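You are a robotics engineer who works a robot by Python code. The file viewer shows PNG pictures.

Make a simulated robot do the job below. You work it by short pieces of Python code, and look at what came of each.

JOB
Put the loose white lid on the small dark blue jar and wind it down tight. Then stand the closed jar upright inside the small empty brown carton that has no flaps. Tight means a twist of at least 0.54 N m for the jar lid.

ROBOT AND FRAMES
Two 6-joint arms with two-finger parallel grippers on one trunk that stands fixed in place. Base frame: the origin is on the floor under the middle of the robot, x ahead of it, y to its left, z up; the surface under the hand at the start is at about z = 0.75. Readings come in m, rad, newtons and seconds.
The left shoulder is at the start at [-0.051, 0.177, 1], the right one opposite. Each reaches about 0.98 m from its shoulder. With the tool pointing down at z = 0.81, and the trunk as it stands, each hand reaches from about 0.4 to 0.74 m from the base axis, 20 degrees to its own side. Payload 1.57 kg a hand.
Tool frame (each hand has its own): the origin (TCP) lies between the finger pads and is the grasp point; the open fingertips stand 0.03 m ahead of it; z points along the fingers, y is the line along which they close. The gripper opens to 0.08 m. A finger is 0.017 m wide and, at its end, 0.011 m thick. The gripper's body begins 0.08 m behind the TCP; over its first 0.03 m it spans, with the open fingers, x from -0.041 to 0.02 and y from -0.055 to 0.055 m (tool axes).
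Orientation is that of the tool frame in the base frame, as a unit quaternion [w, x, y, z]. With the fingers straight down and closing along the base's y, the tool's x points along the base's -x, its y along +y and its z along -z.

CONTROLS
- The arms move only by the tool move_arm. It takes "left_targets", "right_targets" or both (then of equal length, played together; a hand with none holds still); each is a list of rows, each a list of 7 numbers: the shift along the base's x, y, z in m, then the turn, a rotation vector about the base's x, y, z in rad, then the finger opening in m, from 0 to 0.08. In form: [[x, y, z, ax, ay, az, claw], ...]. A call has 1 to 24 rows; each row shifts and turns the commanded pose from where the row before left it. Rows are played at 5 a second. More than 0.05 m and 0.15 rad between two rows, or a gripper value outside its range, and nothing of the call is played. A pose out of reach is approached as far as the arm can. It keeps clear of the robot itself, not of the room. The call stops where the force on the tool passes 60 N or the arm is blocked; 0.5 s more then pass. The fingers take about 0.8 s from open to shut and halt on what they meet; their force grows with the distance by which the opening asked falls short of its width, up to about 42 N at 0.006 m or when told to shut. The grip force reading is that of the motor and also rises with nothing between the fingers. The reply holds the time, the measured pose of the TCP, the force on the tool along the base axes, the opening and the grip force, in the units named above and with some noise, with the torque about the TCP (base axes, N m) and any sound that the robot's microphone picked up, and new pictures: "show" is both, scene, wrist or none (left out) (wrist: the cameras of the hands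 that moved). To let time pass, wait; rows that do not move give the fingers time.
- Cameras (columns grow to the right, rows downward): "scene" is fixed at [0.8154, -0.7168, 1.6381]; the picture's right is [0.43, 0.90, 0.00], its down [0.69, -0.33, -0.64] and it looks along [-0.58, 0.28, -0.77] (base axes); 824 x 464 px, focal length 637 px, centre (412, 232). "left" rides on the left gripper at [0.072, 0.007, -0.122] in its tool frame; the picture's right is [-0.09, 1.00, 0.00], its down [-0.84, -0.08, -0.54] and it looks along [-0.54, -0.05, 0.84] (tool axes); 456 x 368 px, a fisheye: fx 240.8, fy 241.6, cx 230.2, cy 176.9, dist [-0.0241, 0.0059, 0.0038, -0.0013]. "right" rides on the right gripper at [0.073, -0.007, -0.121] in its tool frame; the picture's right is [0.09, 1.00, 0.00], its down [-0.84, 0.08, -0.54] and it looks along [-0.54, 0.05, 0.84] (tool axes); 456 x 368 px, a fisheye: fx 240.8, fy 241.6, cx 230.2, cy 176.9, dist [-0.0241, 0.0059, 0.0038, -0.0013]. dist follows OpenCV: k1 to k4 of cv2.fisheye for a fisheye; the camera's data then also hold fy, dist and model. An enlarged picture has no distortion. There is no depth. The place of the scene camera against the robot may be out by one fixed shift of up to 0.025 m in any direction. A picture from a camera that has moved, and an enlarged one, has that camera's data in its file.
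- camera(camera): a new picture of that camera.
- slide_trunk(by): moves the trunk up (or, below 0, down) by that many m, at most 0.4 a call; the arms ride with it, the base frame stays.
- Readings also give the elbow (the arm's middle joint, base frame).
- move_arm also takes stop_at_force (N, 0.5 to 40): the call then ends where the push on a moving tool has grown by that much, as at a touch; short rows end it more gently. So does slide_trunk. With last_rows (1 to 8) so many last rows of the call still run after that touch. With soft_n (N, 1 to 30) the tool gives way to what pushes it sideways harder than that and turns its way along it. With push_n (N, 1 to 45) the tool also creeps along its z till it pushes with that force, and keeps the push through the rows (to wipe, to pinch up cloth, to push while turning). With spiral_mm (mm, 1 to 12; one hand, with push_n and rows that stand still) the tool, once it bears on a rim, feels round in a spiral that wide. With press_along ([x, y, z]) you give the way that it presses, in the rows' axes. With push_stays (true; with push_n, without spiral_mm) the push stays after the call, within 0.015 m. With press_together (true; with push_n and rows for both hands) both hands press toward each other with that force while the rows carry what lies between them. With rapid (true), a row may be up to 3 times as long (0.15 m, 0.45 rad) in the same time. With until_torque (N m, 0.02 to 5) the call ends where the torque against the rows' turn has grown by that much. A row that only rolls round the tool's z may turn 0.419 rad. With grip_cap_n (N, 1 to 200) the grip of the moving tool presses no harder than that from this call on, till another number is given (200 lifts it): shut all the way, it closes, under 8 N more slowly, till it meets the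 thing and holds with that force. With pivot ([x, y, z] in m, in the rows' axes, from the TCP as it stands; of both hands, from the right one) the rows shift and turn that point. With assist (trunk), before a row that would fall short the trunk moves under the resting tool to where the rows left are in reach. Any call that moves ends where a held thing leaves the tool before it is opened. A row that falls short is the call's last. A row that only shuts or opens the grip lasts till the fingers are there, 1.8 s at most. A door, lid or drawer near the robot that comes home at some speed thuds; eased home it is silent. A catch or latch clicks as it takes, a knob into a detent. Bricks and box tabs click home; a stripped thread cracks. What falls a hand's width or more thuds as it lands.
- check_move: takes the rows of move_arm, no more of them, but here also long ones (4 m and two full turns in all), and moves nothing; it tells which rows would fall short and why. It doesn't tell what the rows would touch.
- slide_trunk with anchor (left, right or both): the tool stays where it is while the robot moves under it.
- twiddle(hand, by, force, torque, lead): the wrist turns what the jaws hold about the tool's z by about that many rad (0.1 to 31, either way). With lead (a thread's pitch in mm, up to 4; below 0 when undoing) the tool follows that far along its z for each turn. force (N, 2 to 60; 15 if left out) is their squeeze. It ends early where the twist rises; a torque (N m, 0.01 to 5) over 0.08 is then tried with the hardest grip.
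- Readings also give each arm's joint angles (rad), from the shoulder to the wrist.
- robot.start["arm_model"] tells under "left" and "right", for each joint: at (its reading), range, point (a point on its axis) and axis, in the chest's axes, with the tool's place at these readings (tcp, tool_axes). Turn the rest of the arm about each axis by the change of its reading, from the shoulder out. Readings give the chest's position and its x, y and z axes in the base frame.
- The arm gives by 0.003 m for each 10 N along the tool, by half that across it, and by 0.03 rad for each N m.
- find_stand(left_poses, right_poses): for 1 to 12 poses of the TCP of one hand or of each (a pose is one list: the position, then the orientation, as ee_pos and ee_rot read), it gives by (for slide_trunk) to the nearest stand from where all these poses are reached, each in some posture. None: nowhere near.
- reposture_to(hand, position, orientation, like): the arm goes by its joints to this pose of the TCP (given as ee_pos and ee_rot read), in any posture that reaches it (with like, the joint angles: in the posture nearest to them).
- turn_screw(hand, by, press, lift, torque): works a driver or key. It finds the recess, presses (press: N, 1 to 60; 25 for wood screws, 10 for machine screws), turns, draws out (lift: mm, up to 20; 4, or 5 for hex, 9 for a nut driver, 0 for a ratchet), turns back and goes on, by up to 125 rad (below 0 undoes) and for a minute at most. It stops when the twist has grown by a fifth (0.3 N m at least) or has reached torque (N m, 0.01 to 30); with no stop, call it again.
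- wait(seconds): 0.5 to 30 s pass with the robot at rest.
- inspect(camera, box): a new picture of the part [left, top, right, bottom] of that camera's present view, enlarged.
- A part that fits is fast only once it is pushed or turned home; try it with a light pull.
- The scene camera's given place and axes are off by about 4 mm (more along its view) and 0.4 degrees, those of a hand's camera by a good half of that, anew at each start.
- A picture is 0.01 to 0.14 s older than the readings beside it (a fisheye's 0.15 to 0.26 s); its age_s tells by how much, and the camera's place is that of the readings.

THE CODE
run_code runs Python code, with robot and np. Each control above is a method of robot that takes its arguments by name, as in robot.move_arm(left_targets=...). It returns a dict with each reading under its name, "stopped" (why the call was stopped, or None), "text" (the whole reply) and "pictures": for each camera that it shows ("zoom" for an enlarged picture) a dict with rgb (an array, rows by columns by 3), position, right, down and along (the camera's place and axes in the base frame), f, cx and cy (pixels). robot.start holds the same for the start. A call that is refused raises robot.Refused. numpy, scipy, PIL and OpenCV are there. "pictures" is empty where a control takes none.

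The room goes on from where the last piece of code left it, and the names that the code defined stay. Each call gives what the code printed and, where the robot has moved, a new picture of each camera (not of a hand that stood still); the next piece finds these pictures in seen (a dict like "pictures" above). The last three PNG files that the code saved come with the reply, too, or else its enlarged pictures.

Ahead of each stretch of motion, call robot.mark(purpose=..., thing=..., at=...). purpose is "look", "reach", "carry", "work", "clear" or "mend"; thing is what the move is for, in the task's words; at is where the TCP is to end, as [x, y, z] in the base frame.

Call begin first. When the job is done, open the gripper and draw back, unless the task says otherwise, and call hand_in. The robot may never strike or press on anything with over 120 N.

Request:
begin()

```text
The code runs in /workdir/runs/start0.
t: 0.0
left_ee_pos: [0.3454, -0.0567, 1.0867]
left_ee_rot: [-0.001, 0.0, 1.0, 0.001]
left_ft_force: [-1.1, -0.7, -0.7]
left_ft_torque: [-0.02, -0.01, -0.03]
left_gripper_width: 0.0802
left_grasp_force: 0.1
left_joint angles: [-0.586, 0.016, 0.0, 1.529, -0.075, 1.457, 0.592]
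left_elbow: [-0.0012, 0.1692, 1.3379]
right_ee_pos: [0.0612, -0.5165, 1.0913]
right_ee_rot: [0.0, 0.001, 1.0, 0.0]
right_ft_force: [-0.5, 0.2, -0.7]
right_ft_torque: [0.03, 0.04, -0.02]
right_gripper_width: 0.0801
right_grasp_force: 0.0
right_joint angles: [1.368, -0.206, 0.0, 1.611, 0.133, 1.543, -1.37]
right_elbow: [-0.0203, -0.1071, 1.3352]
trunk travel left (down, up): [-0.282, 0.046]
chest position: [-0.0809, 0.0004, 1.0036]
chest axes: [[0.9908, 0.0002, -0.1357], [-0.0002, 1.0, 0.0], [0.1357, 0.0, 0.9908]]
at 0 s; pictures: scene, right, left
```

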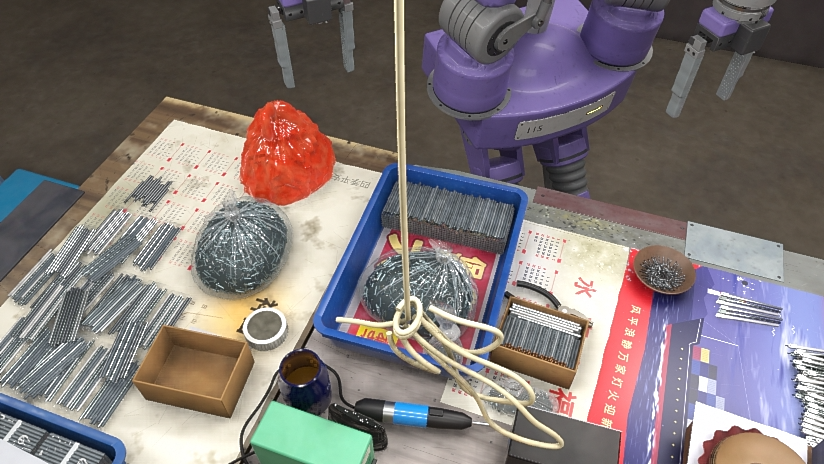

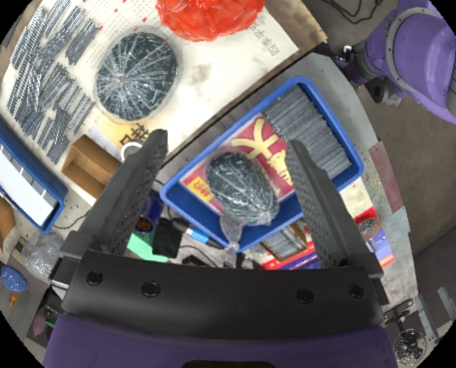

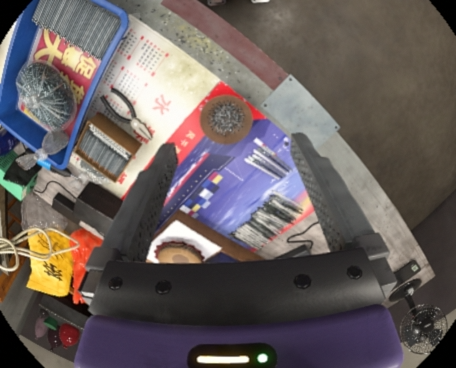

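```python
print(robot.start.keys())
for k,v in robot.start['pictures'].items():
    print(k,{a:b for a,b in v.items() if a!='rgb'})
print(robot.start['arm_model'])
r=robot.inspect(camera='scene',box=[120,270,420,464])
print(r['text'])
r=robot.inspect(camera='scene',box=[225,295,345,425])
r=robot.inspect(camera='right',box=[40,110,220,280])
```

```text
dict_keys(['stopped', 'text', 't', 'left_ee_pos', 'left_ee_rot', 'left_ft_force', 'left_ft_torque', 'left_gripper_width', 'left_grasp_force', 'left_joint angles', 'left_elbow', 'right_ee_pos', 'right_ee_rot', 'right_ft_force', 'right_ft_torque', 'right_gripper_width', 'right_grasp_force', 'right_joint angles', 'right_elbow', 'trunk travel left (down, up)', 'chest position', 'chest axes', 'pictures', 'arm_model'])
scene {'position': array([ 0.8154, -0.7168,  1.6381]), 'right': array([0.4295, 0.9031, 0.    ]), 'down': array([ 0.6935, -0.3298, -0.6405]), 'along': array([-0.5785,  0.2751, -0.7679]), 'f': 637.4, 'cx': 412.0, 'cy': 232.0, 'age_s': 0.036}
right {'position': array([-0.0117, -0.5226,  1.2143]), 'right': array([-0.0918,  0.9957, -0.0022]), 'down': array([0.8372, 0.0784, 0.5413]), 'along': array([ 0.5392,  0.0479, -0.8408]), 'f': 240.8, 'cx': 230.2, 'cy': 176.9, 'fy': 241.6, 'dist': array([-0.0241,  0.0059,  0.0038, -0.0013]), 'model': 'fisheye', 'age_s': 0.236}
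left {'position': array([ 0.2729, -0.0495,  1.2061]), 'right': array([ 0.091 ,  0.9959, -0.0012]), 'down': array([ 0.8368, -0.0758,  0.5422]), 'along': array([ 0.5398, -0.0504, -0.8402]), 'f': 240.8, 'cx': 230.2, 'cy': 176.9, 'fy': 241.6, 'dist': array([-0.0241,  0.0059,  0.0038, -0.0013]), 'model': 'fisheye', 'age_s': 0.217}
{'left': {'at': [-0.58661, 0.01623, 0.0, 1.52856, -0.07575, 1.45752, 0.59097], 'range': [[-2.25147, 2.25147], [-0.90757, 1.46608], [0.0, 0.0], [0.48869, 2.9147], [-2.86234, 2.86234], [-2.00713, 2.00713], [-3.00197, 3.00197]], 'point': [[0.03, 0.1766, -0.1619], [0.03, 0.1766, 0.0], [0.0314, 0.1756, 0.1029], [0.0346, 0.1735, 0.3432], [0.2982, -0.0017, 0.3566], [0.3815, -0.057, 0.3566], [0.3903, -0.057, 0.2922]], 'axis': [[0.0, 0.0, 1.0], [0.0, 0.0, 0.0], [0.0, 0.0, 0.0], [0.0, 0.0, 0.0], [-0.8329, 0.5535, 0.0], [0.5519, 0.8305, 0.0756], [-0.1357, 0.0, 0.9908]], 'slides': [False, False, False, False, False, False, False], 'tcp': [0.4114, -0.057, 0.1386], 'tool_axes': [[-0.9908, -0.0002, -0.1357], [-0.0002, 1.0, 0.0], [0.1357, 0.0, -0.9908]]}, 'right': {'at': [1.36834, -0.20543, 0.0, 1.61059, 0.13299, 1.54252, -1.36991], 'range': [[-2.25147, 2.25147], [-0.90757, 1.46608], [0.0, 0.0], [0.48869, 2.9147], [-2.86234, 2.86234], [-2.00713, 2.00713], [-3.00197, 3.00197]], 'point': [[0.03, -0.1766, -0.1619], [0.03, -0.1766, 0.0], [0.0258, -0.156, 0.1008], [0.0159, -0.108, 0.336], [0.0796, -0.418, 0.3234], [0.0997, -0.516, 0.3234], [0.1085, -0.5161, 0.259]], 'axis': [[0.0, 0.0, -1.0], [0.0, 0.0, 0.0], [0.0, 0.0, 0.0], [0.0, 0.0, 0.0], [0.2011, -0.9796, 0.0], [0.9709, 0.1993, 0.1327], [0.1356, -0.0009, -0.9908]], 'slides': [False, False, False, False, False, False, False], 'tcp': [0.1295, -0.5162, 0.1054], 'tool_axes': [[-0.9908, 0.0001, -0.1356], [0.0003, 1.0, -0.0009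], [0.1356, -0.0009, -0.9908]]}}
2.39 times; it has an f, cx and cy of its own
at 0 s; pictures: 002_zoom.png, 003_zoom.png, 004_zoom.png
```

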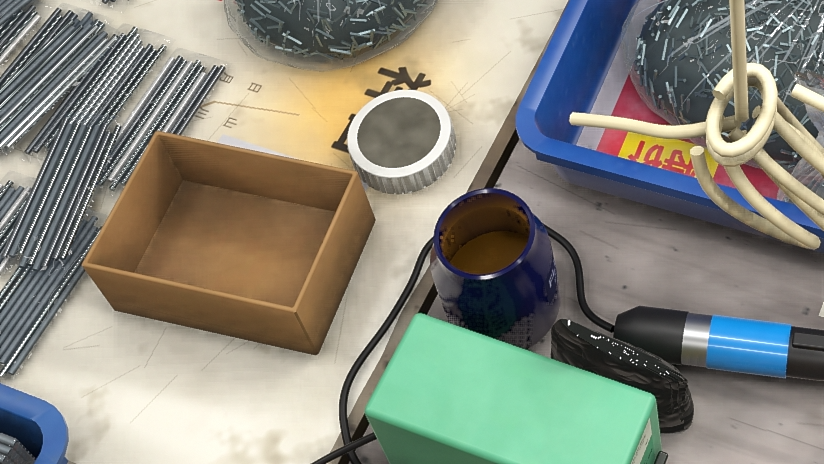

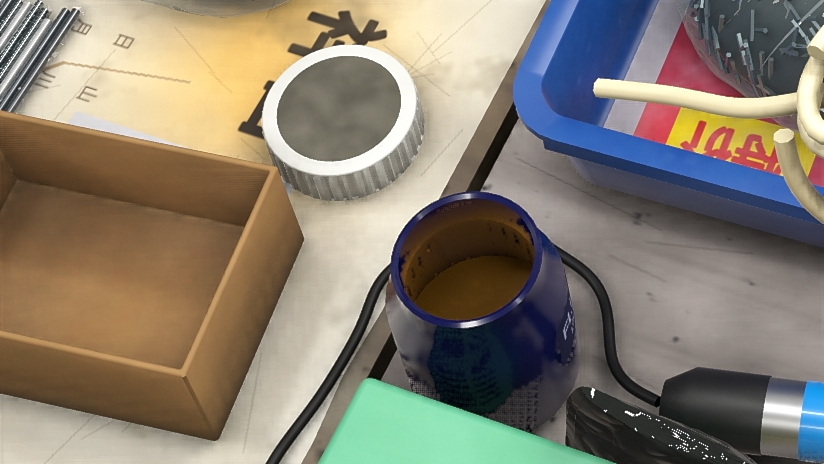

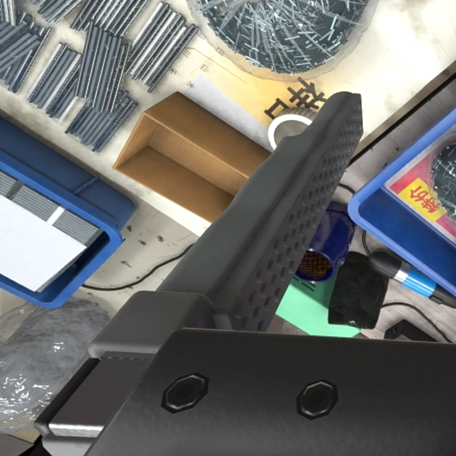

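```python
import cv2
from PIL import Image
from scipy.spatial.transform import Rotation as Rot
from scipy.optimize import least_squares
def ray(c,u,v):
    if c.get('model')=='fisheye':
        K=np.array([[c['f'],0,c['cx']],[0,c['fy'],c['cy']],[0,0,1]])
        p=cv2.fisheye.undistortPoints(np.array([[[u,v]]],float),K,np.array(c['dist']))[0,0]
    else:
        p=[(u-c['cx'])/c['f'],(v-c['cy'])/c.get('fy',c['f'])]
    d=c['along']+p[0]*c['right']+p[1]*c['down']
    return np.array(c['position']),d/np.linalg.norm(d)
def proj(c,P):
    P=np.atleast_2d(P)-c['position']
    q=np.stack([P@c['right'],P@c['down'],P@c['along']],1)
    if c.get('model')=='fisheye':
        r=np.hypot(q[:,0],q[:,1]);th=np.arctan2(r,q[:,2]);k=c['dist']
        td=th*(1+k[0]*th**2+k[1]*th**4+k[2]*th**6+k[3]*th**8)
        return np.stack([c['cx']+c['f']*td*q[:,0]/r,c['cy']+c['fy']*td*q[:,1]/r],1)
    return np.stack([c['cx']+c['f']*q[:,0]/q[:,2],c['cy']+c.get('fy',c['f'])*q[:,1]/q[:,2]],1)
def onz(c,u,v,z):
    o,d=ray(c,u,v);return o+d*(z-o[2])/d[2]
def tri(*obs):
    A=np.zeros((3,3));b=np.zeros(3);R=[]
    for c,u,v in obs:
        o,d=ray(c,u,v);M=np.eye(3)-np.outer(d,d);A+=M;b+=M@o;R.append((o,M))
    p=np.linalg.solve(A,b)
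    return p,[float(np.linalg.norm(M@(p-o))) for o,M in R]
def zoom(cam,box):
    return robot.inspect(camera=cam,box=box)['pictures']['zoom']
def save(c,name,s=1):
    im=c['rgb'] if isinstance(c,dict) else c
    Image.fromarray(cv2.resize(np.array(im,np.uint8),None,fx=s,fy=s,interpolation=cv2.INTER_CUBIC)).save(name)
np.set_printoptions(precision=4,suppress=True,linewidth=150)
S0=robot.start['pictures']
zs1=zoom('scene',[120,270,420,464]); zs2=zoom('scene',[225,295,345,425])
zr1=zoom('right',[40,110,220,280])
zr2=zoom('right',[110,170,230,270])
zl1=zoom('left',[0,110,150,310])
save(zr1,'a.png',2);save(zr2,'b.png',2);save(zl1,'c.png',2)
for z in (zs1,zs2,zr1,zr2,zl1): print({a:b for a,b in z.items() if a!='rgb'},z['rgb'].shape)
```

```text
{'position': array([ 0.8154, -0.7168,  1.6381]), 'right': array([0.4295, 0.9031, 0.    ]), 'down': array([ 0.6935, -0.3298, -0.6405]), 'along': array([-0.5785,  0.2751, -0.7679]), 'f': 1524.5, 'cx': 751.6, 'cy': -90.9, 'age_s': 0.036} (464, 824, 3)
{'position': array([ 0.8154, -0.7168,  1.6381]), 'right': array([0.4295, 0.9031, 0.    ]), 'down': array([ 0.6935, -0.3298, -0.6405]), 'along': array([-0.5785,  0.2751, -0.7679]), 'f': 2275.1, 'cx': 865.3, 'cy': -224.9, 'age_s': 0.036} (464, 824, 3)
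{'position': array([-0.0117, -0.5226,  1.2143]), 'right': array([-0.0918,  0.9957, -0.0022]), 'down': array([0.8372, 0.0784, 0.5413]), 'along': array([ 0.5392,  0.0479, -0.8408]), 'f': 417.8, 'cx': 473.6, 'cy': 178.2, 'age_s': 0.236} (456, 456, 3)
{'position': array([-0.0117, -0.5226,  1.2143]), 'right': array([-0.0918,  0.9957, -0.0022]), 'down': array([0.8372, 0.0784, 0.5413]), 'along': array([ 0.5392,  0.0479, -0.8408]), 'f': 781.2, 'cx': 456.7, 'cy': 63.7, 'age_s': 0.236} (456, 456, 3)
{'position': array([ 0.2729, -0.0495,  1.2061]), 'right': array([ 0.091 ,  0.9959, -0.0012]), 'down': array([ 0.8368, -0.0758,  0.5422]), 'along': array([ 0.5398, -0.0504, -0.8402]), 'f': 176.2, 'cx': 377.6, 'cy': 78.0, 'age_s': 0.217} (456, 456, 3)
at 0 s; pictures: a.png, b.png, c.png
```

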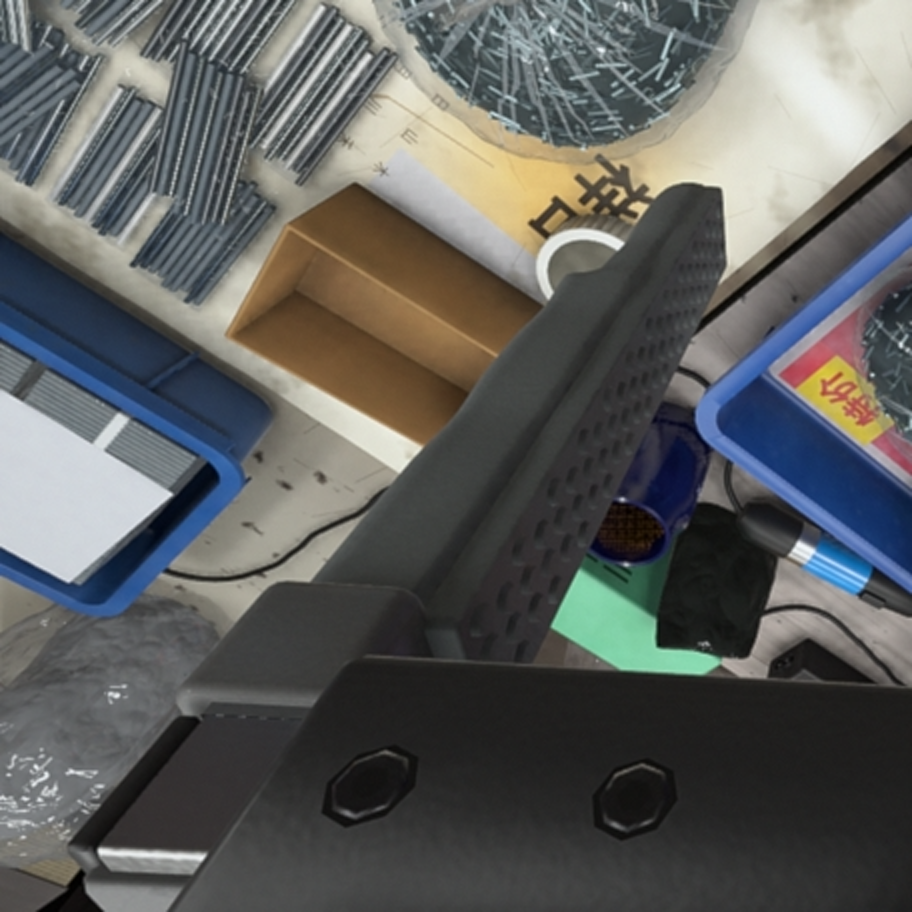

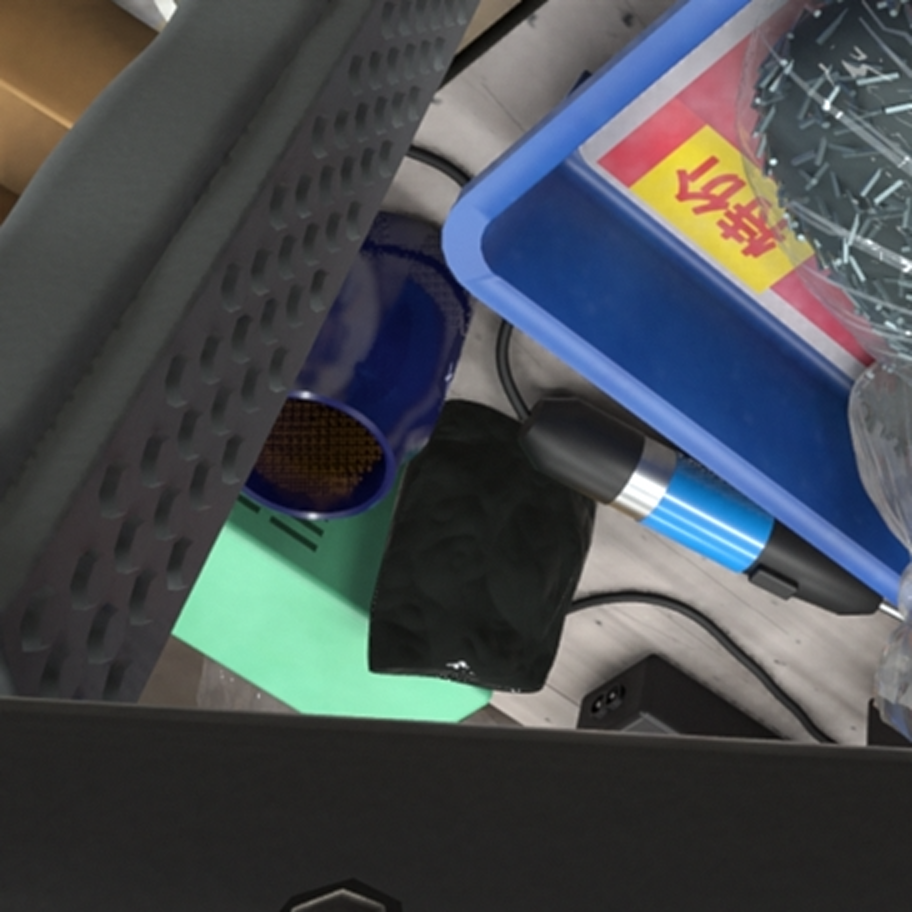

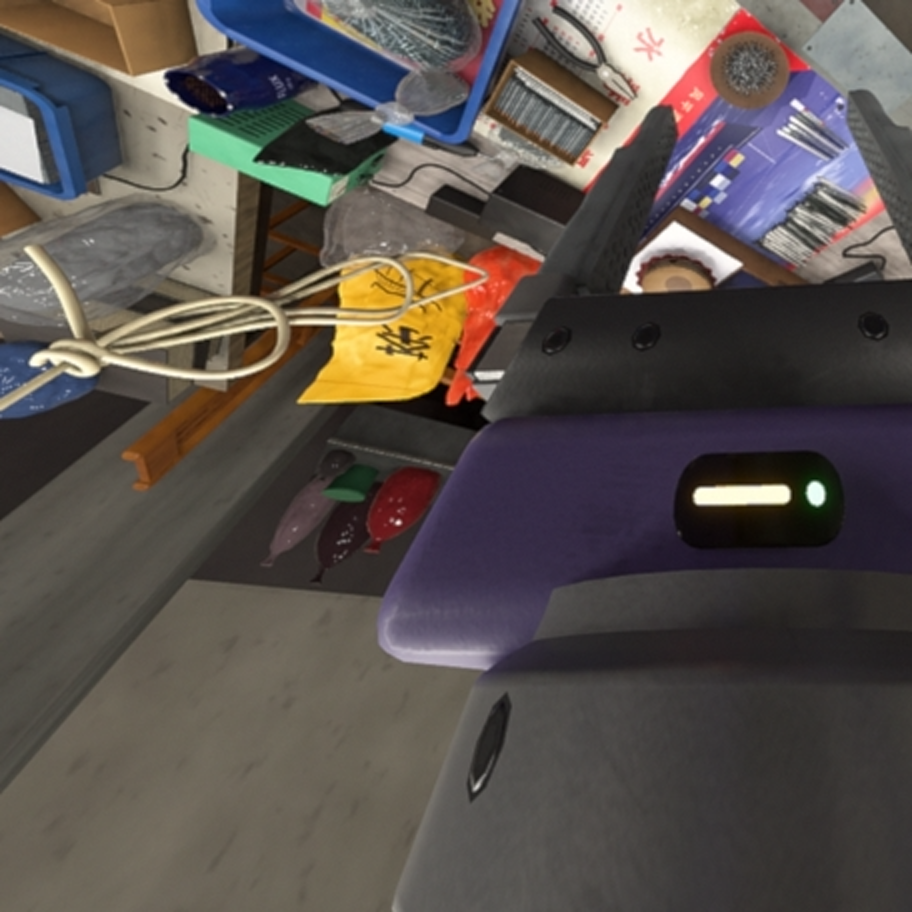

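```python
sc=S0['scene']
print('carton A',tri((zs1,158,132),(zr1,145,112.5)))
print('carton B',tri((zs1,84,265),(zr1,114,167.5)))
print('jar mouth',tri((zs2,466,260),(zr2,158,228)),tri((zs2,466,260),(zl1,97,46)),tri((zr2,158,228),(zl1,97,46)))
print('lid',tri((zs2,339,109),(zr1,293,135)))
print('knot',tri((sc,407,318),(zl1,34,178)))
print('rope low',tri((sc,562,445),(zl1,243,137)))
print('green corner',tri((zs1,419,314),(zl1,95,58)), tri((zs1,366,413),(zl1,95,75)))
print('driver blue',tri((zs1,697,340),(zr2,322,240)))
for n,(u,v) in dict(cb1=(317,354),cb2=(375,221),cb3=(115,310)).items(): print(n,onz(zs1,u,v,0.75))
zl2=zoom('left',[0,130,70,210]); save(zl2,'a.png',2)
zs3=zoom('scene',[220,330,480,464]); save(zs3,'b.png',1.5)
save(S0['right'],'c.png',2.5)
```

```text
carton A (array([ 0.1964, -0.84  ,  0.8151]), [0.00472217116009766, 0.00472217116009804])
carton B (array([ 0.269 , -0.898 ,  0.8139]), [0.004439793264741725, 0.004439793264741633])
jar mouth (array([ 0.3704, -0.6797,  0.8452]), [0.0037063031442204166, 0.0037063031442203464]) (array([ 0.3684, -0.6767,  0.8428]), [0.0018466900873017117, 0.0018466900873016076]) (array([ 0.369 , -0.6828,  0.8428]), [0.0024362021108979694, 0.0024362021108980413])
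lid (array([ 0.2329, -0.7066,  0.7727]), [0.008447758056299055, 0.008447758056299106])
knot (array([ 0.4885, -0.5688,  1.0699]), [0.0020203911725923136, 0.002020391172592335])
rope low (array([ 0.6268, -0.4364,  0.8996]), [0.005109525467143562, 0.005109525467143511])
green corner (array([ 0.3967, -0.7252,  0.8347]), [0.0006821472203165264, 0.0006821472203166193]) (array([ 0.4394, -0.7682,  0.8356]), [0.0008617167586582007, 0.0008617167586581089])
driver blue (array([ 0.4504, -0.5842,  0.7693]), [0.00431547177642427, 0.004315471776424568])
cb1 [ 0.3517 -0.7899  0.75  ]
cb2 [ 0.2792 -0.7321  0.75  ]
cb3 [ 0.2696 -0.8958  0.75  ]
at 0 s; pictures: a.png, b.png, c.png
```

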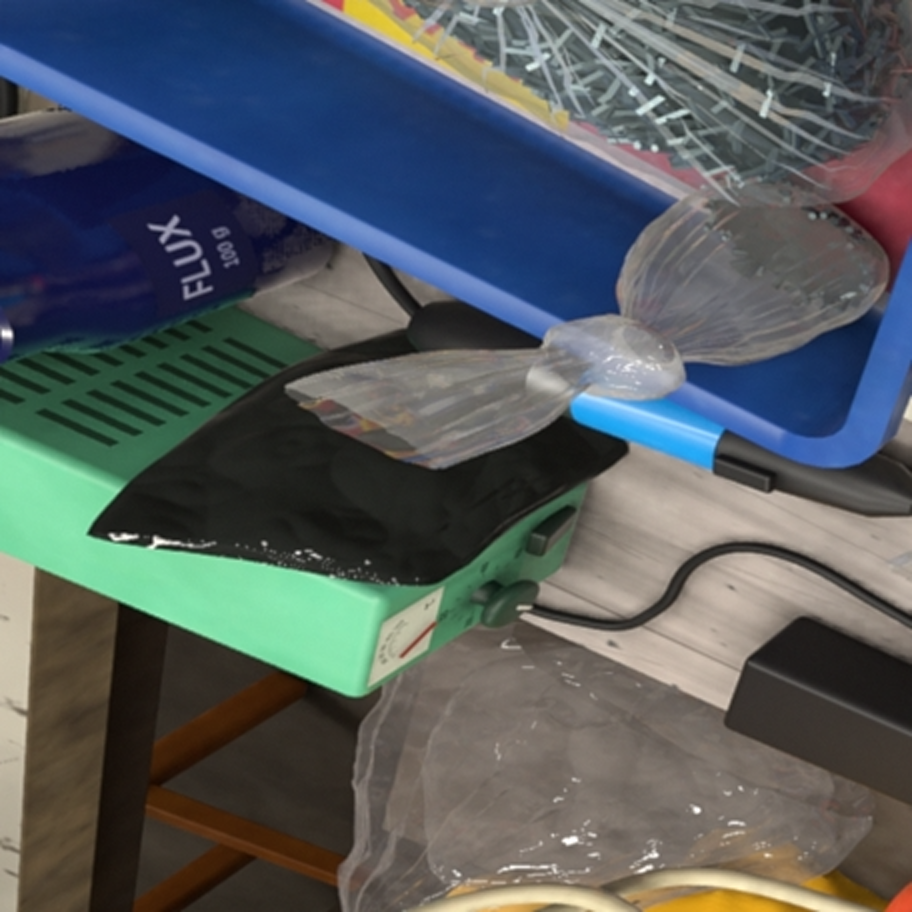

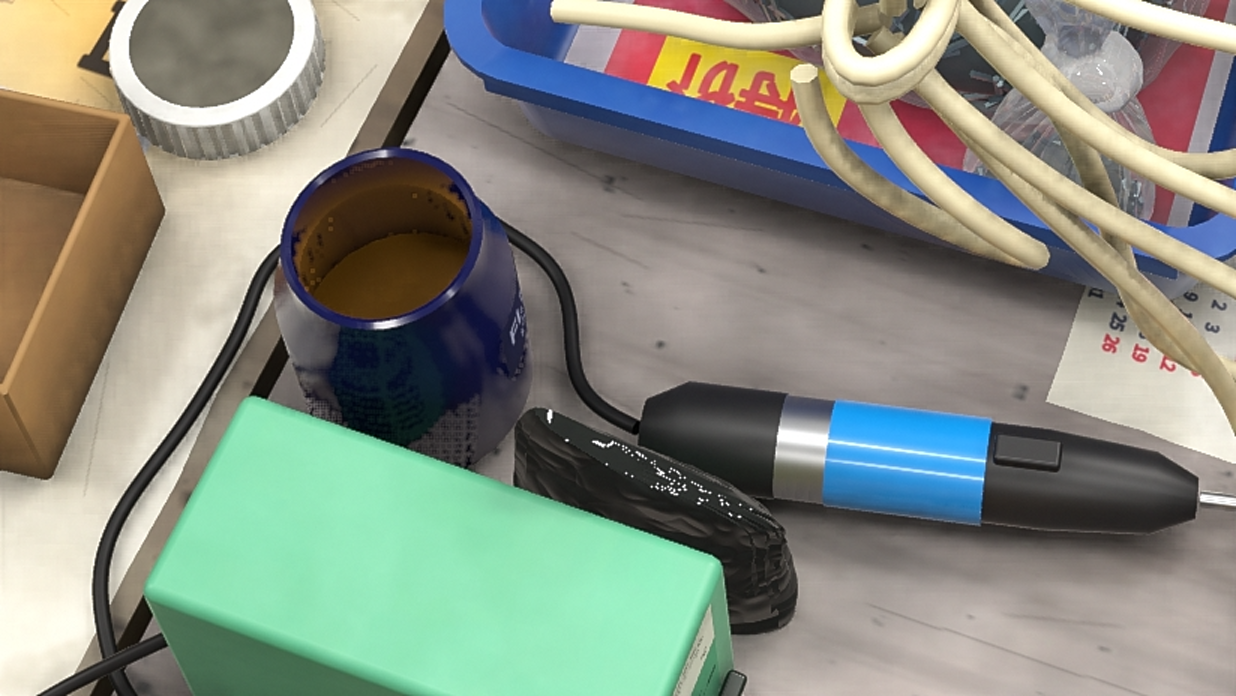

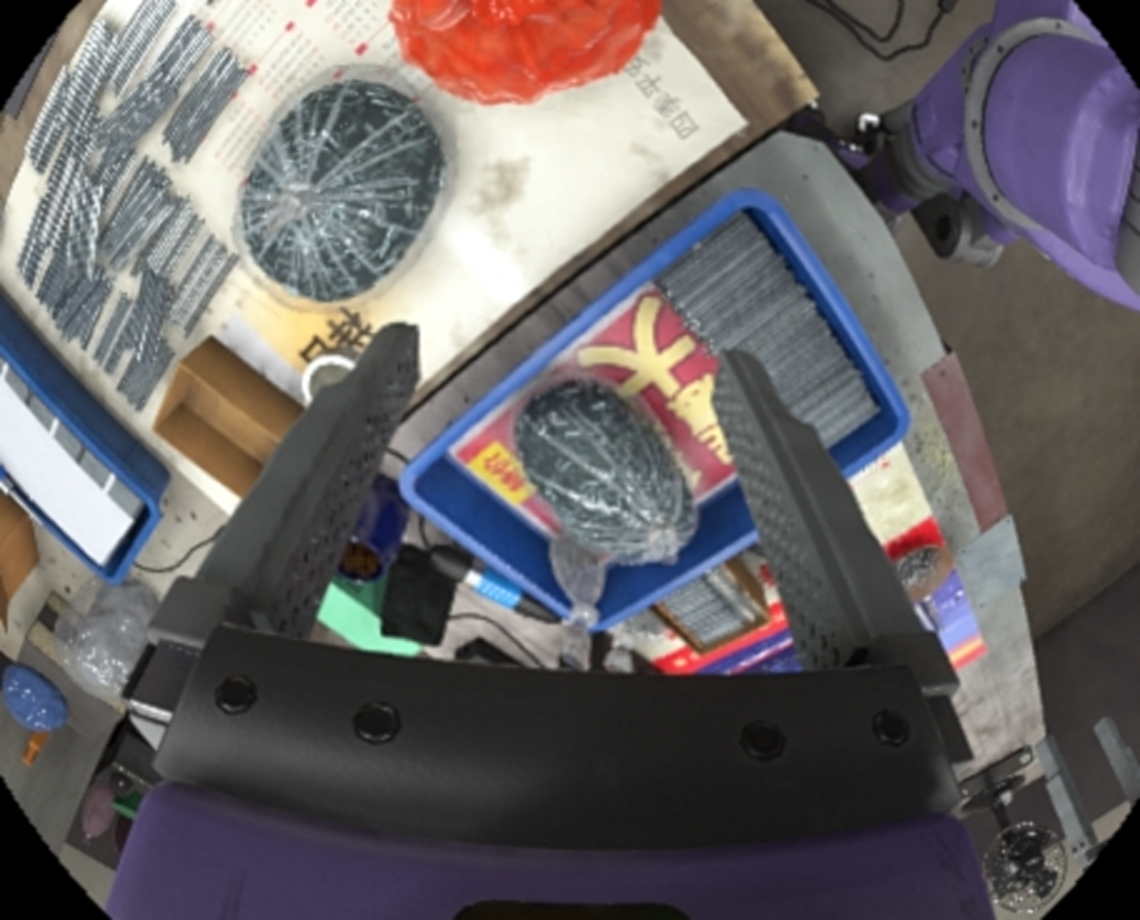

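```python
print('tail1',tri((sc,337,320),(zl1,15,123.5)))
print('loop a',tri((sc,501,336),(zl1,143,165)))
print('loop b',tri((sc,531,398),(zl1,205,145)))
print('loop c',tri((sc,438,372),(zl1,143,165)))
print('pouch top L',tri((zs3,527/1.5,412/1.5),(zr2,185,335)),tri((zs3,527/1.5,412/1.5),(zl2,45,267)))
print('tray corner',tri((zs2,520,110),(zr2,224,125)))
def ortho(c,z,x0=0.0,x1=0.6,y0=-1.0,y1=-0.4,res=0.0006):
    xs=np.arange(x1,x0,-res);ys=np.arange(y1,y0,-res)
    X,Y=np.meshgrid(xs,ys,indexing='ij')
    uv=proj(c,np.stack([X.ravel(),Y.ravel(),np.full(X.size,z)],1)).astype(np.float32)
    im=cv2.remap(np.array(c['rgb'],np.uint8),uv[:,0].reshape(X.shape),uv[:,1].reshape(X.shape),cv2.INTER_CUBIC)
    return im
im=ortho(sc,0.75)
for v in np.arange(0,0.61,0.1):
    k=int(v/0.0006);cv2.line(im,(0,k),(1000,k),(255,0,255),1);cv2.line(im,(k,0),(k,1000),(255,0,255),1)
    cv2.putText(im,'x%.1f'%(0.6-v),(2,k-3),0,0.5,(255,0,0),2);cv2.putText(im,'y%.1f'%(-0.4-v),(k+2,15),0,0.5,(255,0,0),2)
save(im,'a.png')
R0=Rot.from_quat([0,1,0,0])
def q_of(R):
    q=R.as_quat();return [q[3],q[0],q[1],q[2]]
def R_of(q): return Rot.from_quat([q[1],q[2],q[3],q[0]])
def down(psi): return Rot.from_rotvec([0,0,psi])*R0
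for p,psi in [([0.235,-0.71,0.783],-0.6),([0.37,-0.68,0.86],1.9),([0.37,-0.68,0.9],0),([0.37,-0.68,0.97],0),([0.275,-0.815,0.86],0),([0.275,-0.815,0.95],0)]:
    print(p,robot.find_stand(right_poses=[p+q_of(down(psi))])['text'])
print(robot.check_move(right_targets=[[0.174,-0.1935,-0.2,0,0,-0.6,0.08],[0,0,-0.108,0,0,0,0.08],[0,0,0.12,0,0,0.6,0.08],[0.135,0.03,0,0,0,1.9,0.08],[0,0,-0.04,0,0,0,0.08],[0,0,0,0,0,-2.8,0.08],[0,0,0,0,0,-2.8,0.08]])['text'])
```

```text
tail1 (array([ 0.4279, -0.6272,  1.0159]), [1.2863824427011438e-05, 1.2863824427074726e-05])
loop a (array([ 0.5297, -0.4774,  1.0316]), [0.004378047933958185, 0.004378047933958121])
loop b (array([ 0.5793, -0.4598,  0.9576]), [0.005928269330431063, 0.0059282693304310505])
loop c (array([ 0.5474, -0.5445,  1.0127]), [0.014806743300109459, 0.014806743300109663])
pouch top L (array([ 0.4487, -0.6628,  0.8666]), [0.0044183802004878455, 0.004418380200487805]) (array([ 0.4477, -0.6584,  0.8624]), [0.00027707162613514063, 0.0002770716261350193])
tray corner (array([ 0.3008, -0.637 ,  0.8215]), [0.0051733511309497784, 0.005173351130949619])
[0.235, -0.71, 0.783] by: 0.0
[0.37, -0.68, 0.86] by: 0.0
[0.37, -0.68, 0.9] by: 0.0
[0.37, -0.68, 0.97] by: 0.0
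[0.275, -0.815, 0.86] by: None
[0.275, -0.815, 0.95] by: None
every row is in reach
at 0 s; pictures: scene, a.png
```

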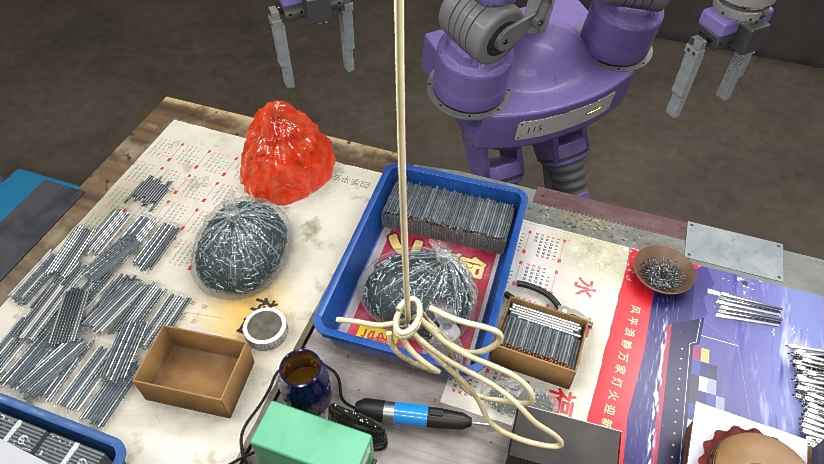

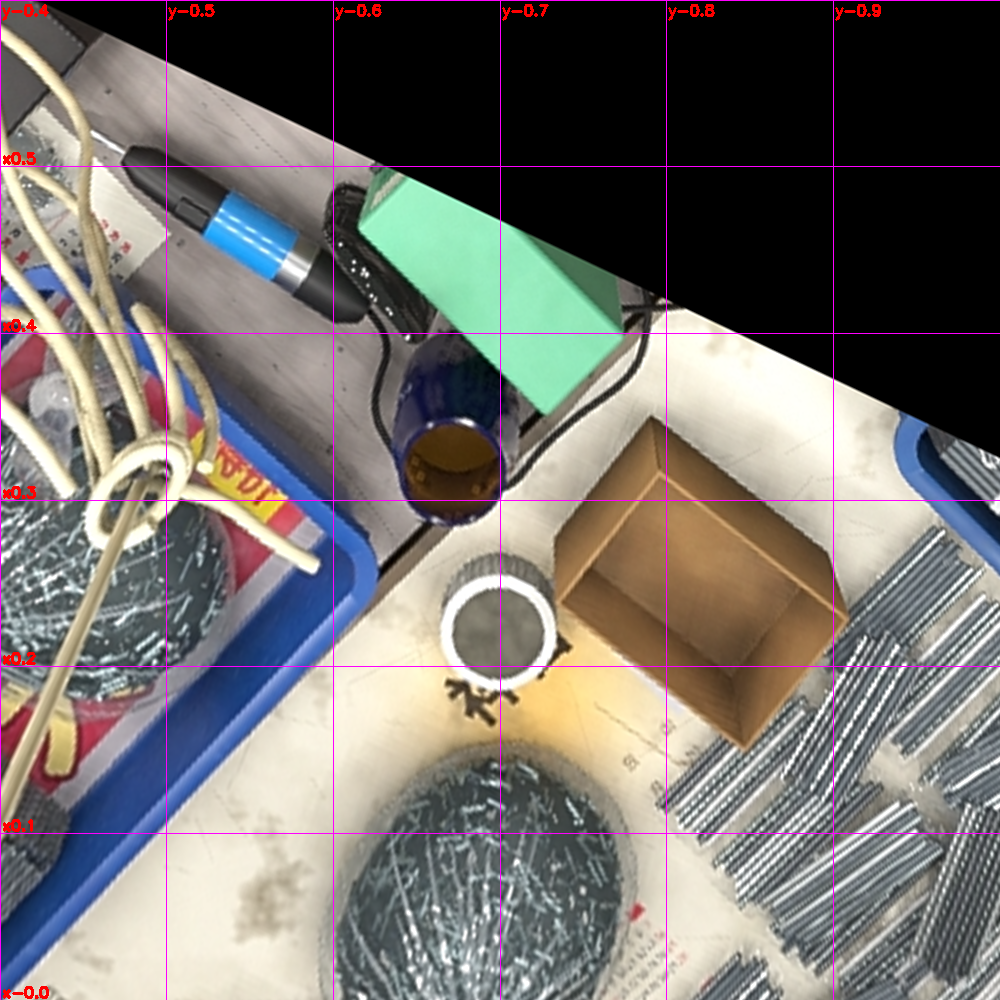

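```python
sh=np.array([-0.051,-0.177])
def lean(psi,t,az):
    # tool z leans by t toward azimuth az
    ax=np.array([np.sin(az),-np.cos(az),0])
    return Rot.from_rotvec(ax*t)*down(psi)
az=np.arctan2(-0.815+0.177,0.275+0.051);print(az,lean(az,0.2,az).as_matrix()[:,2])
for z in (0.85,0.93):
    for d in (0.66,0.68,0.69,0.70,0.71):
        p=list(sh+d*np.array([np.cos(az),np.sin(az)]))+[z]
        print(z,d,robot.find_stand(right_poses=[p+q_of(down(az))])['text'])
for t in (0.05,0.1,0.15,0.2,0.3,0.45):
    print(t,[robot.find_stand(right_poses=[[0.275,-0.815,z]+q_of(lean(az,t,az))])['text'] for z in (0.84,0.93)])
shl=np.array([-0.051,0.177])
for P in ([0.37,-0.68,0.81],[0.35,-0.5,0.92],[0.35,-0.4,0.92],[0.38,-0.3,0.92],[0.17,-0.57,0.79]):
    a=np.arctan2(P[1]-shl[1],P[0]-shl[0])
    print(P,[(t,robot.find_stand(left_poses=[P+q_of(lean(a,t,a))])['text']) for t in (0.6,0.9,1.2,1.57)])
```

```text
-1.0984098641010687 [ 0.0904 -0.1769 -0.9801]
0.85 0.66 by: 0.0
0.85 0.68 by: 0.0
0.85 0.69 by: 0.0
0.85 0.7 by: 0.0
0.85 0.71 by: 0.0
0.93 0.66 by: 0.0
0.93 0.68 by: 0.0
0.93 0.69 by: 0.0
0.93 0.7 by: 0.0
0.93 0.71 by: None
0.05 ['by: 0.0', 'by: None']
0.1 ['by: 0.0', 'by: 0.0']
0.15 ['by: 0.0', 'by: 0.0']
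0.2 ['by: 0.0', 'by: 0.0']
0.3 ['by: 0.0', 'by: 0.0']
0.45 ['by: 0.0', 'by: 0.0']
[0.37, -0.68, 0.81] [(0.6, 'by: None'), (0.9, 'by: None'), (1.2, 'by: None'), (1.57, 'by: None')]
[0.35, -0.5, 0.92] [(0.6, 'by: 0.0'), (0.9, 'by: 0.0'), (1.2, 'by: 0.0'), (1.57, 'by: 0.0')]
[0.35, -0.4, 0.92] [(0.6, 'by: 0.0'), (0.9, 'by: 0.0'), (1.2, 'by: 0.0'), (1.57, 'by: 0.0')]
[0.38, -0.3, 0.92] [(0.6, 'by: 0.0'), (0.9, 'by: 0.0'), (1.2, 'by: 0.0'), (1.57, 'by: 0.0')]
[0.17, -0.57, 0.79] [(0.6, 'by: 0.0'), (0.9, 'by: 0.0'), (1.2, 'by: 0.0'), (1.57, 'by: 0.0')]
at 0 s; pictures: scene
```

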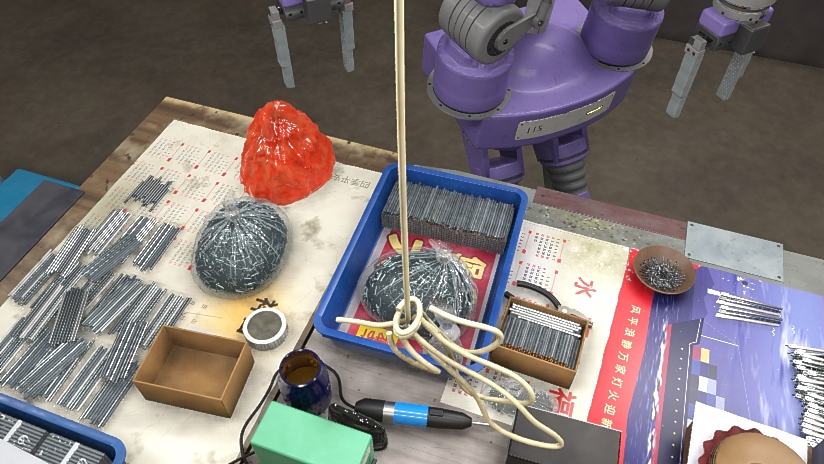

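```python
zr0=zoom('right',[60,20,300,200])
st=robot.start
cmd={h:[np.array(st[h+'_ee_pos']),R_of(st[h+'_ee_rot'])] for h in ('left','right')}
last=st
def rows_to(h,wps,step=0.035,rstep=0.13):
    # wps: list of (pos,R,claw)
    p,R=cmd[h];rows=[]
    for P,Q,c in wps:
        P=np.array(P,float);dv=(Q*R.inv()).as_rotvec()
        n=max(1,int(np.ceil(max(np.linalg.norm(P-p)/step,np.linalg.norm(dv)/rstep))))
        rows+= [list((P-p)/n)+list(dv/n)+[c]]*n
        p,R=P,Q
    return [[float(x) for x in r] for r in rows],[p,R]
def sync(h,r): cmd[h]=[np.array(r[h+'_ee_pos']),R_of(r[h+'_ee_rot'])]
def rep(r,hs=('right',)):
    print('t',r['t'],'stopped',r['stopped'])
    for h in hs:
        R=R_of(r[h+'_ee_rot']);M=R.as_matrix()
        print(h,r[h+'_ee_pos'],'psi %.3f'%np.arctan2(-M[0,1],M[1,1]),'z',M[:,2],'F',r[h+'_ft_force'],'T',r[h+'_ft_torque'],'w',r[h+'_gripper_width'],'g',r[h+'_grasp_force'],'j',r[h+'_joint angles'])
def go(h,wps,step=0.035,rstep=0.13,**kw):
    global last
    rows,end=rows_to(h,wps,step,rstep)
    r=robot.move_arm(**{h+'_targets':rows},**kw);cmd[h]=end;last=r
    if r['stopped']: sync(h,r)
    rep(r,(h,));return r
robot.mark(purpose='reach',thing='white lid',at=[0.235,-0.705,0.785])
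r=go('right',[([0.195,-0.665,0.96],down(-0.45),0.08),([0.225,-0.697,0.91],down(-0.58),0.08),([0.233,-0.704,0.87],down(-0.6),0.08)])
c1=robot.camera(camera='right')['pictures']['right']
z1a=zoom('right',[120,90,340,290]); save(z1a,'a.png',2); save(c1,'b.png',2.5)
```

```text
t 2.8 stopped None
right [0.2313, -0.7038, 0.8672] psi -0.597 z [-0.0025 -0.0013 -1.    ] F [0.6, -0.2, 0.6] T [0.03, -0.03, 0.0] w 0.0801 g 0.1 j [1.101, 0.66, 0.0, 2.051, 0.122, 1.51, -0.51]
at 3 s; pictures: scene, right, a.png, b.png
```

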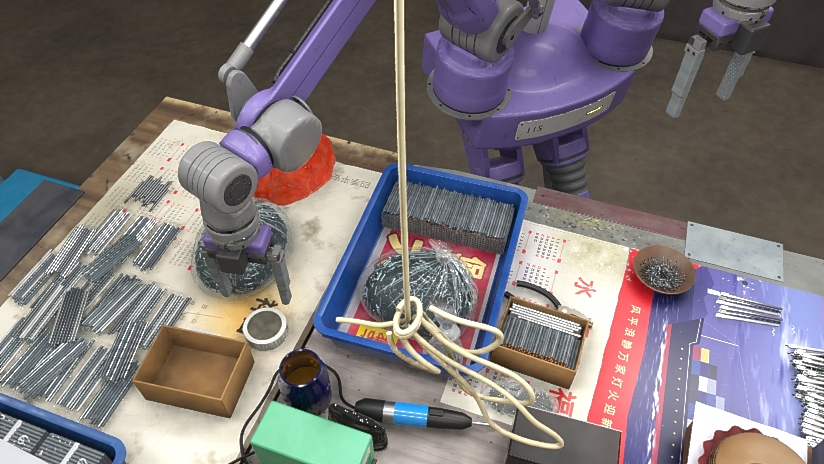

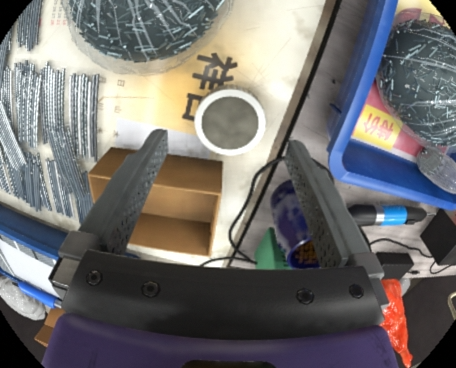

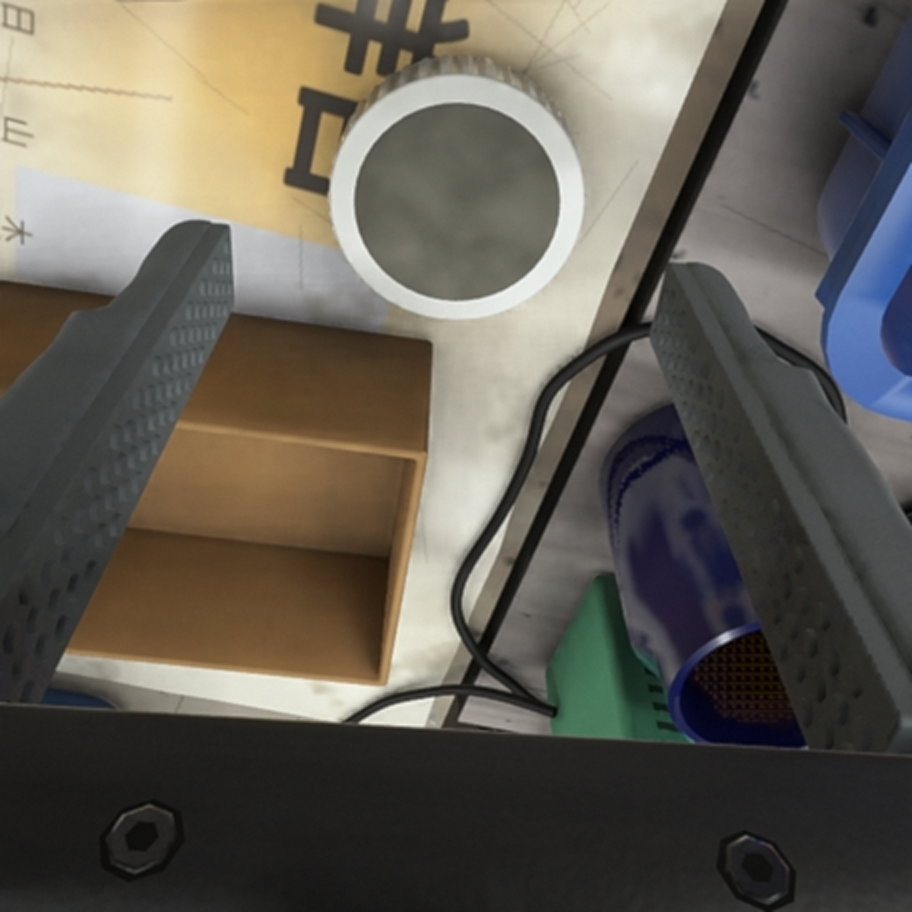

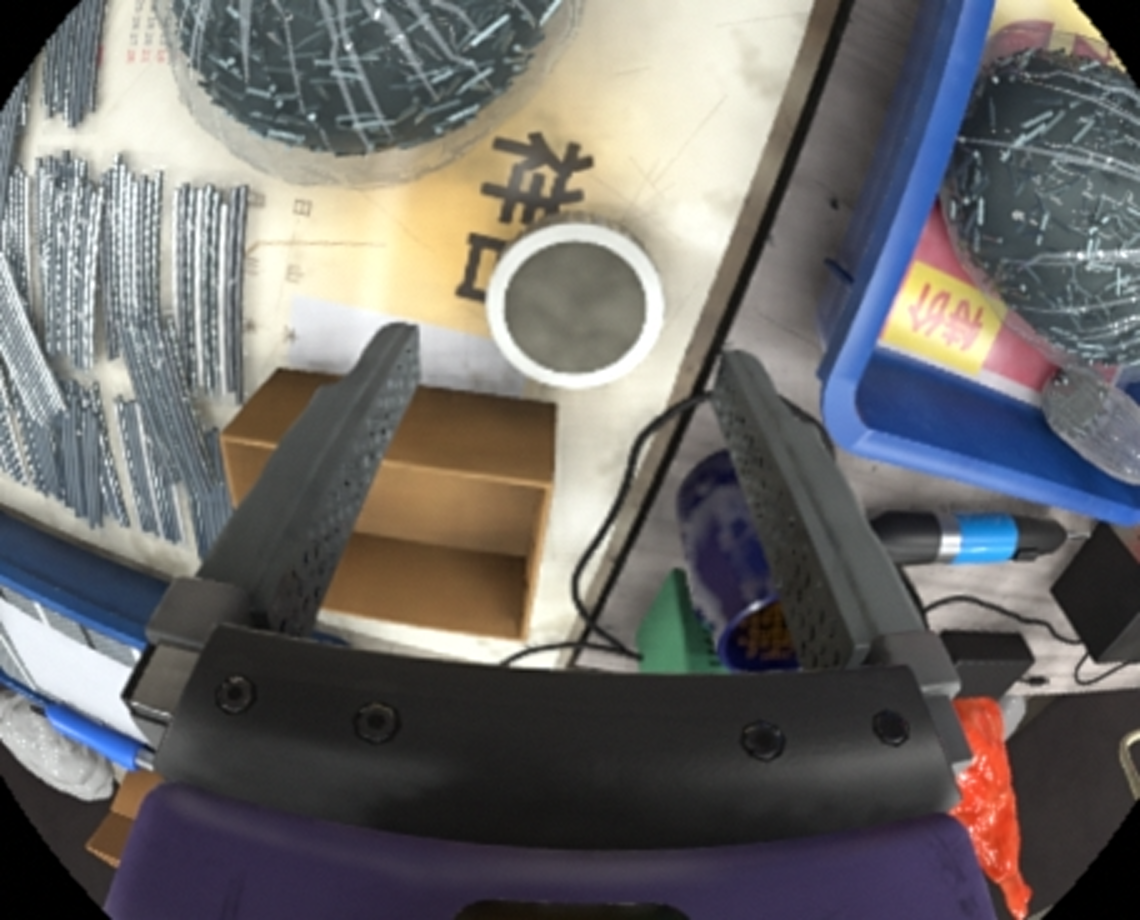

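```python
r1=r
def tool2base(r,P,h='right'):
    return R_of(r[h+'_ee_rot']).apply(np.atleast_2d(P))+np.array(r[h+'_ee_pos'])
def draw(c,Ps,name,s=2,col=(255,0,0),rad=2):
    im=cv2.resize(np.array(c['rgb'],np.uint8),None,fx=s,fy=s,interpolation=cv2.INTER_CUBIC)
    for u,v in proj(c,Ps): cv2.circle(im,(int(round(u*s)),int(round(v*s))),rad,col,-1)
    Image.fromarray(im).save(name)
tips=[[x,y,0.03] for x in (-0.0085,0.0085) for y in (-0.051,-0.04,0.04,0.051)]
zs4=zoom('scene',[190,255,330,355])
draw(zs4,tool2base(r1,tips),'a.png',1.5)
draw(z1a,tool2base(r1,tips),'b.png',2)
print({a:b for a,b in z1a.items() if a!='rgb'})
print('lid',tri((zs2,339,109),(z1a,457.5/2,201/2)))
print(onz(z1a,457.5/2,201/2,0.772))
print('char corner',tri((z1a,284/2,183/2),(zr1,527/2,224/2)),tri((z1a,284/2,183/2),(zs2,238,131)))
print('carton corner',tri((z1a,426/2,453/2),(zs2,277,166)),tri((z1a,387/2,684/2),(zs2,187,375)))
```

```text
{'position': array([ 0.1674, -0.6681,  0.9883]), 'right': array([ 0.4814,  0.8765, -0.0012]), 'down': array([ 0.7377, -0.4045,  0.5405]), 'along': array([ 0.4733, -0.261 , -0.8413]), 'f': 420.6, 'cx': 228.3, 'cy': 197.3, 'age_s': 0.221}
lid (array([ 0.2359, -0.7022,  0.7724]), [0.003300876712320132, 0.0033008767123199074])
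[ 0.2355 -0.7055  0.772 ]
char corner (array([ 0.2106, -0.7486,  0.7612]), [0.001807564354156363, 0.0018075643541563434]) (array([ 0.2139, -0.7461,  0.7533]), [0.0035871466787407084, 0.0035871466787407414])
carton corner (array([ 0.2782, -0.7343,  0.8135]), [0.0035340148174905096, 0.0035340148174905373]) (array([ 0.3521, -0.7914,  0.8124]), [0.0033327775249237554, 0.0033327775249237836])
at 3 s; pictures: a.png, b.png
```

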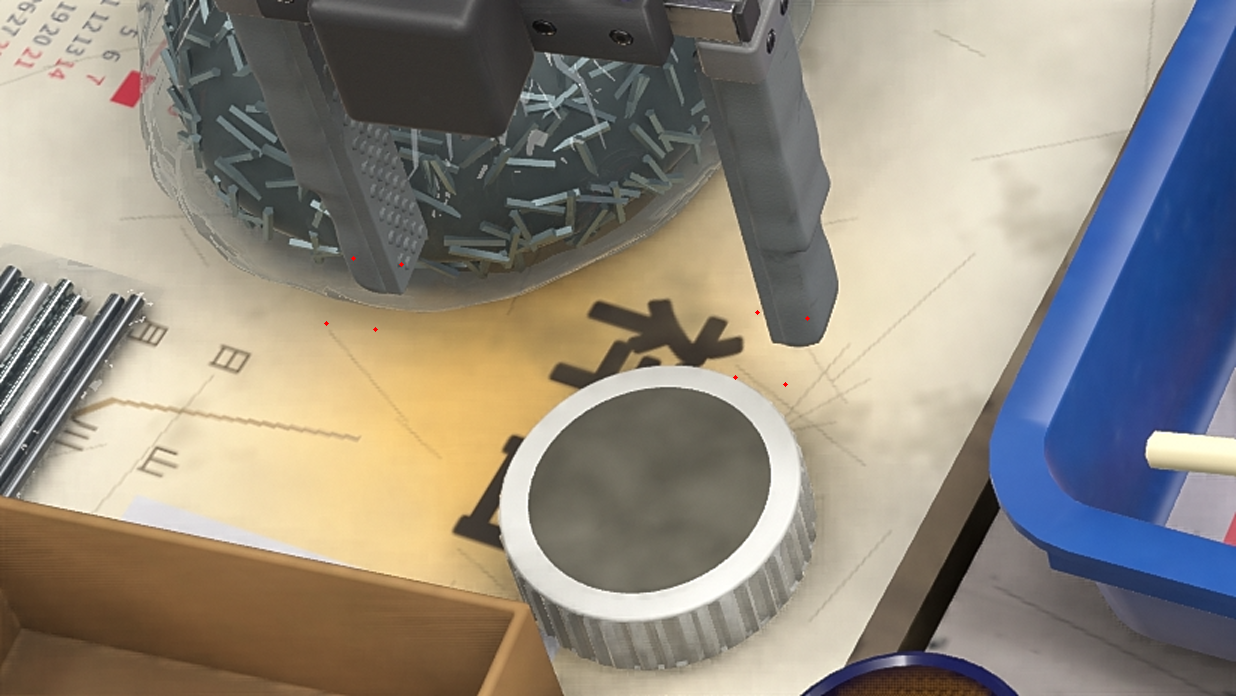

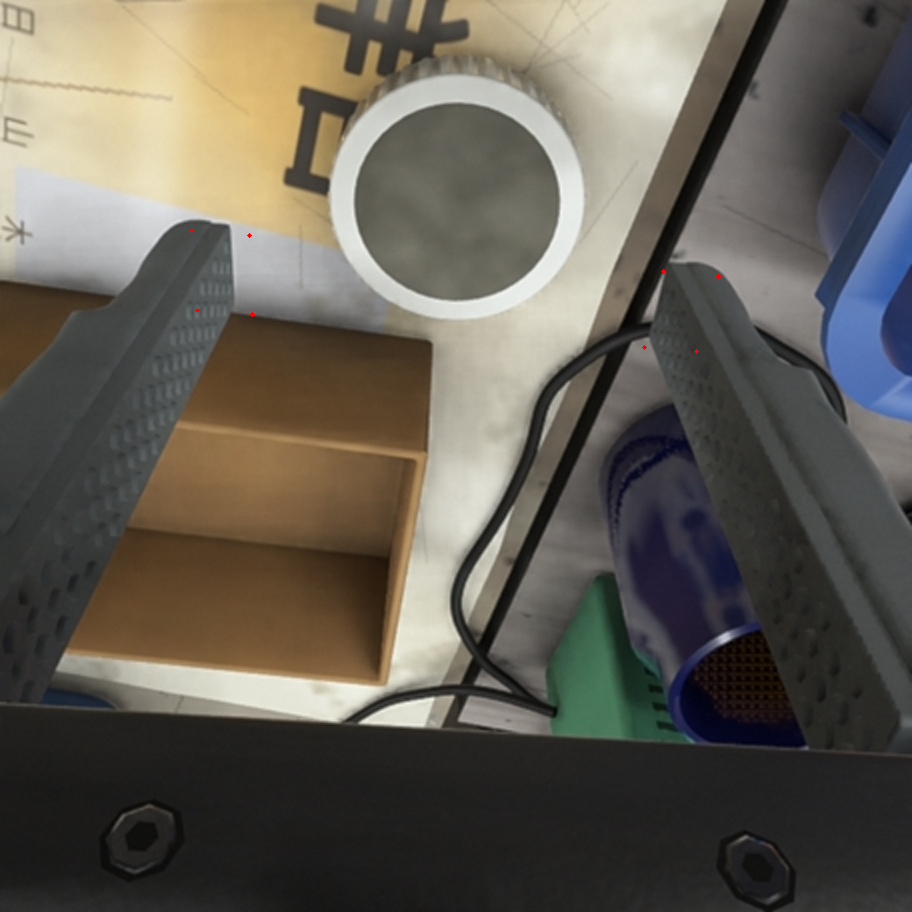

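```python
def zoomset(cam,boxes): return [zoom(cam,b) for b in boxes]
WB=[[x,y,x+130,y+130] for x in (20,115,210,305) for y in (5,100,150)]
W1=zoomset('right',WB)
SB=[[x,y,x+190,y+107] for x in (60,200,340) for y in (170,265,357)]
SS=zoomset('scene',SB)
views={'s':dict(pics=SS+[zs2],r=None),'w0':dict(pics=[zr2,zr1,zr0],r=robot.start),'w1':dict(pics=W1,r=r1)}
def mosaic(pics,z,x0=0.0,x1=0.6,y0=-1.0,y1=-0.4,res=0.0004,fix=lambda c:c):
    xs=np.arange(x1,x0,-res);ys=np.arange(y1,y0,-res)
    X,Y=np.meshgrid(xs,ys,indexing='ij');P=np.stack([X.ravel(),Y.ravel(),np.full(X.size,z)],1)
    out=np.zeros(X.shape+(3,),np.uint8);done=np.zeros(X.shape,bool)
    for c in sorted(pics,key=lambda c:-c['f']):
        c=fix(c)
        uv=(proj(c,P)-0.5).astype(np.float32);H,W=c['rgb'].shape[:2]
        ok=((uv[:,0]>1)&(uv[:,0]<W-2)&(uv[:,1]>1)&(uv[:,1]<H-2)&((P-c['position'])@c['along']>0)).reshape(X.shape)&~done
        im=cv2.remap(np.array(c['rgb'],np.uint8),uv[:,0].reshape(X.shape),uv[:,1].reshape(X.shape),cv2.INTER_CUBIC)
        out[ok]=im[ok];done|=ok
    return out
M={k:mosaic(v['pics'],0.751) for k,v in views.items()}
for n,k in zip('abc',M): save(M[k],n+'.png',0.75)
```

```text
at 3 s; pictures: a.png, b.png, c.png
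```

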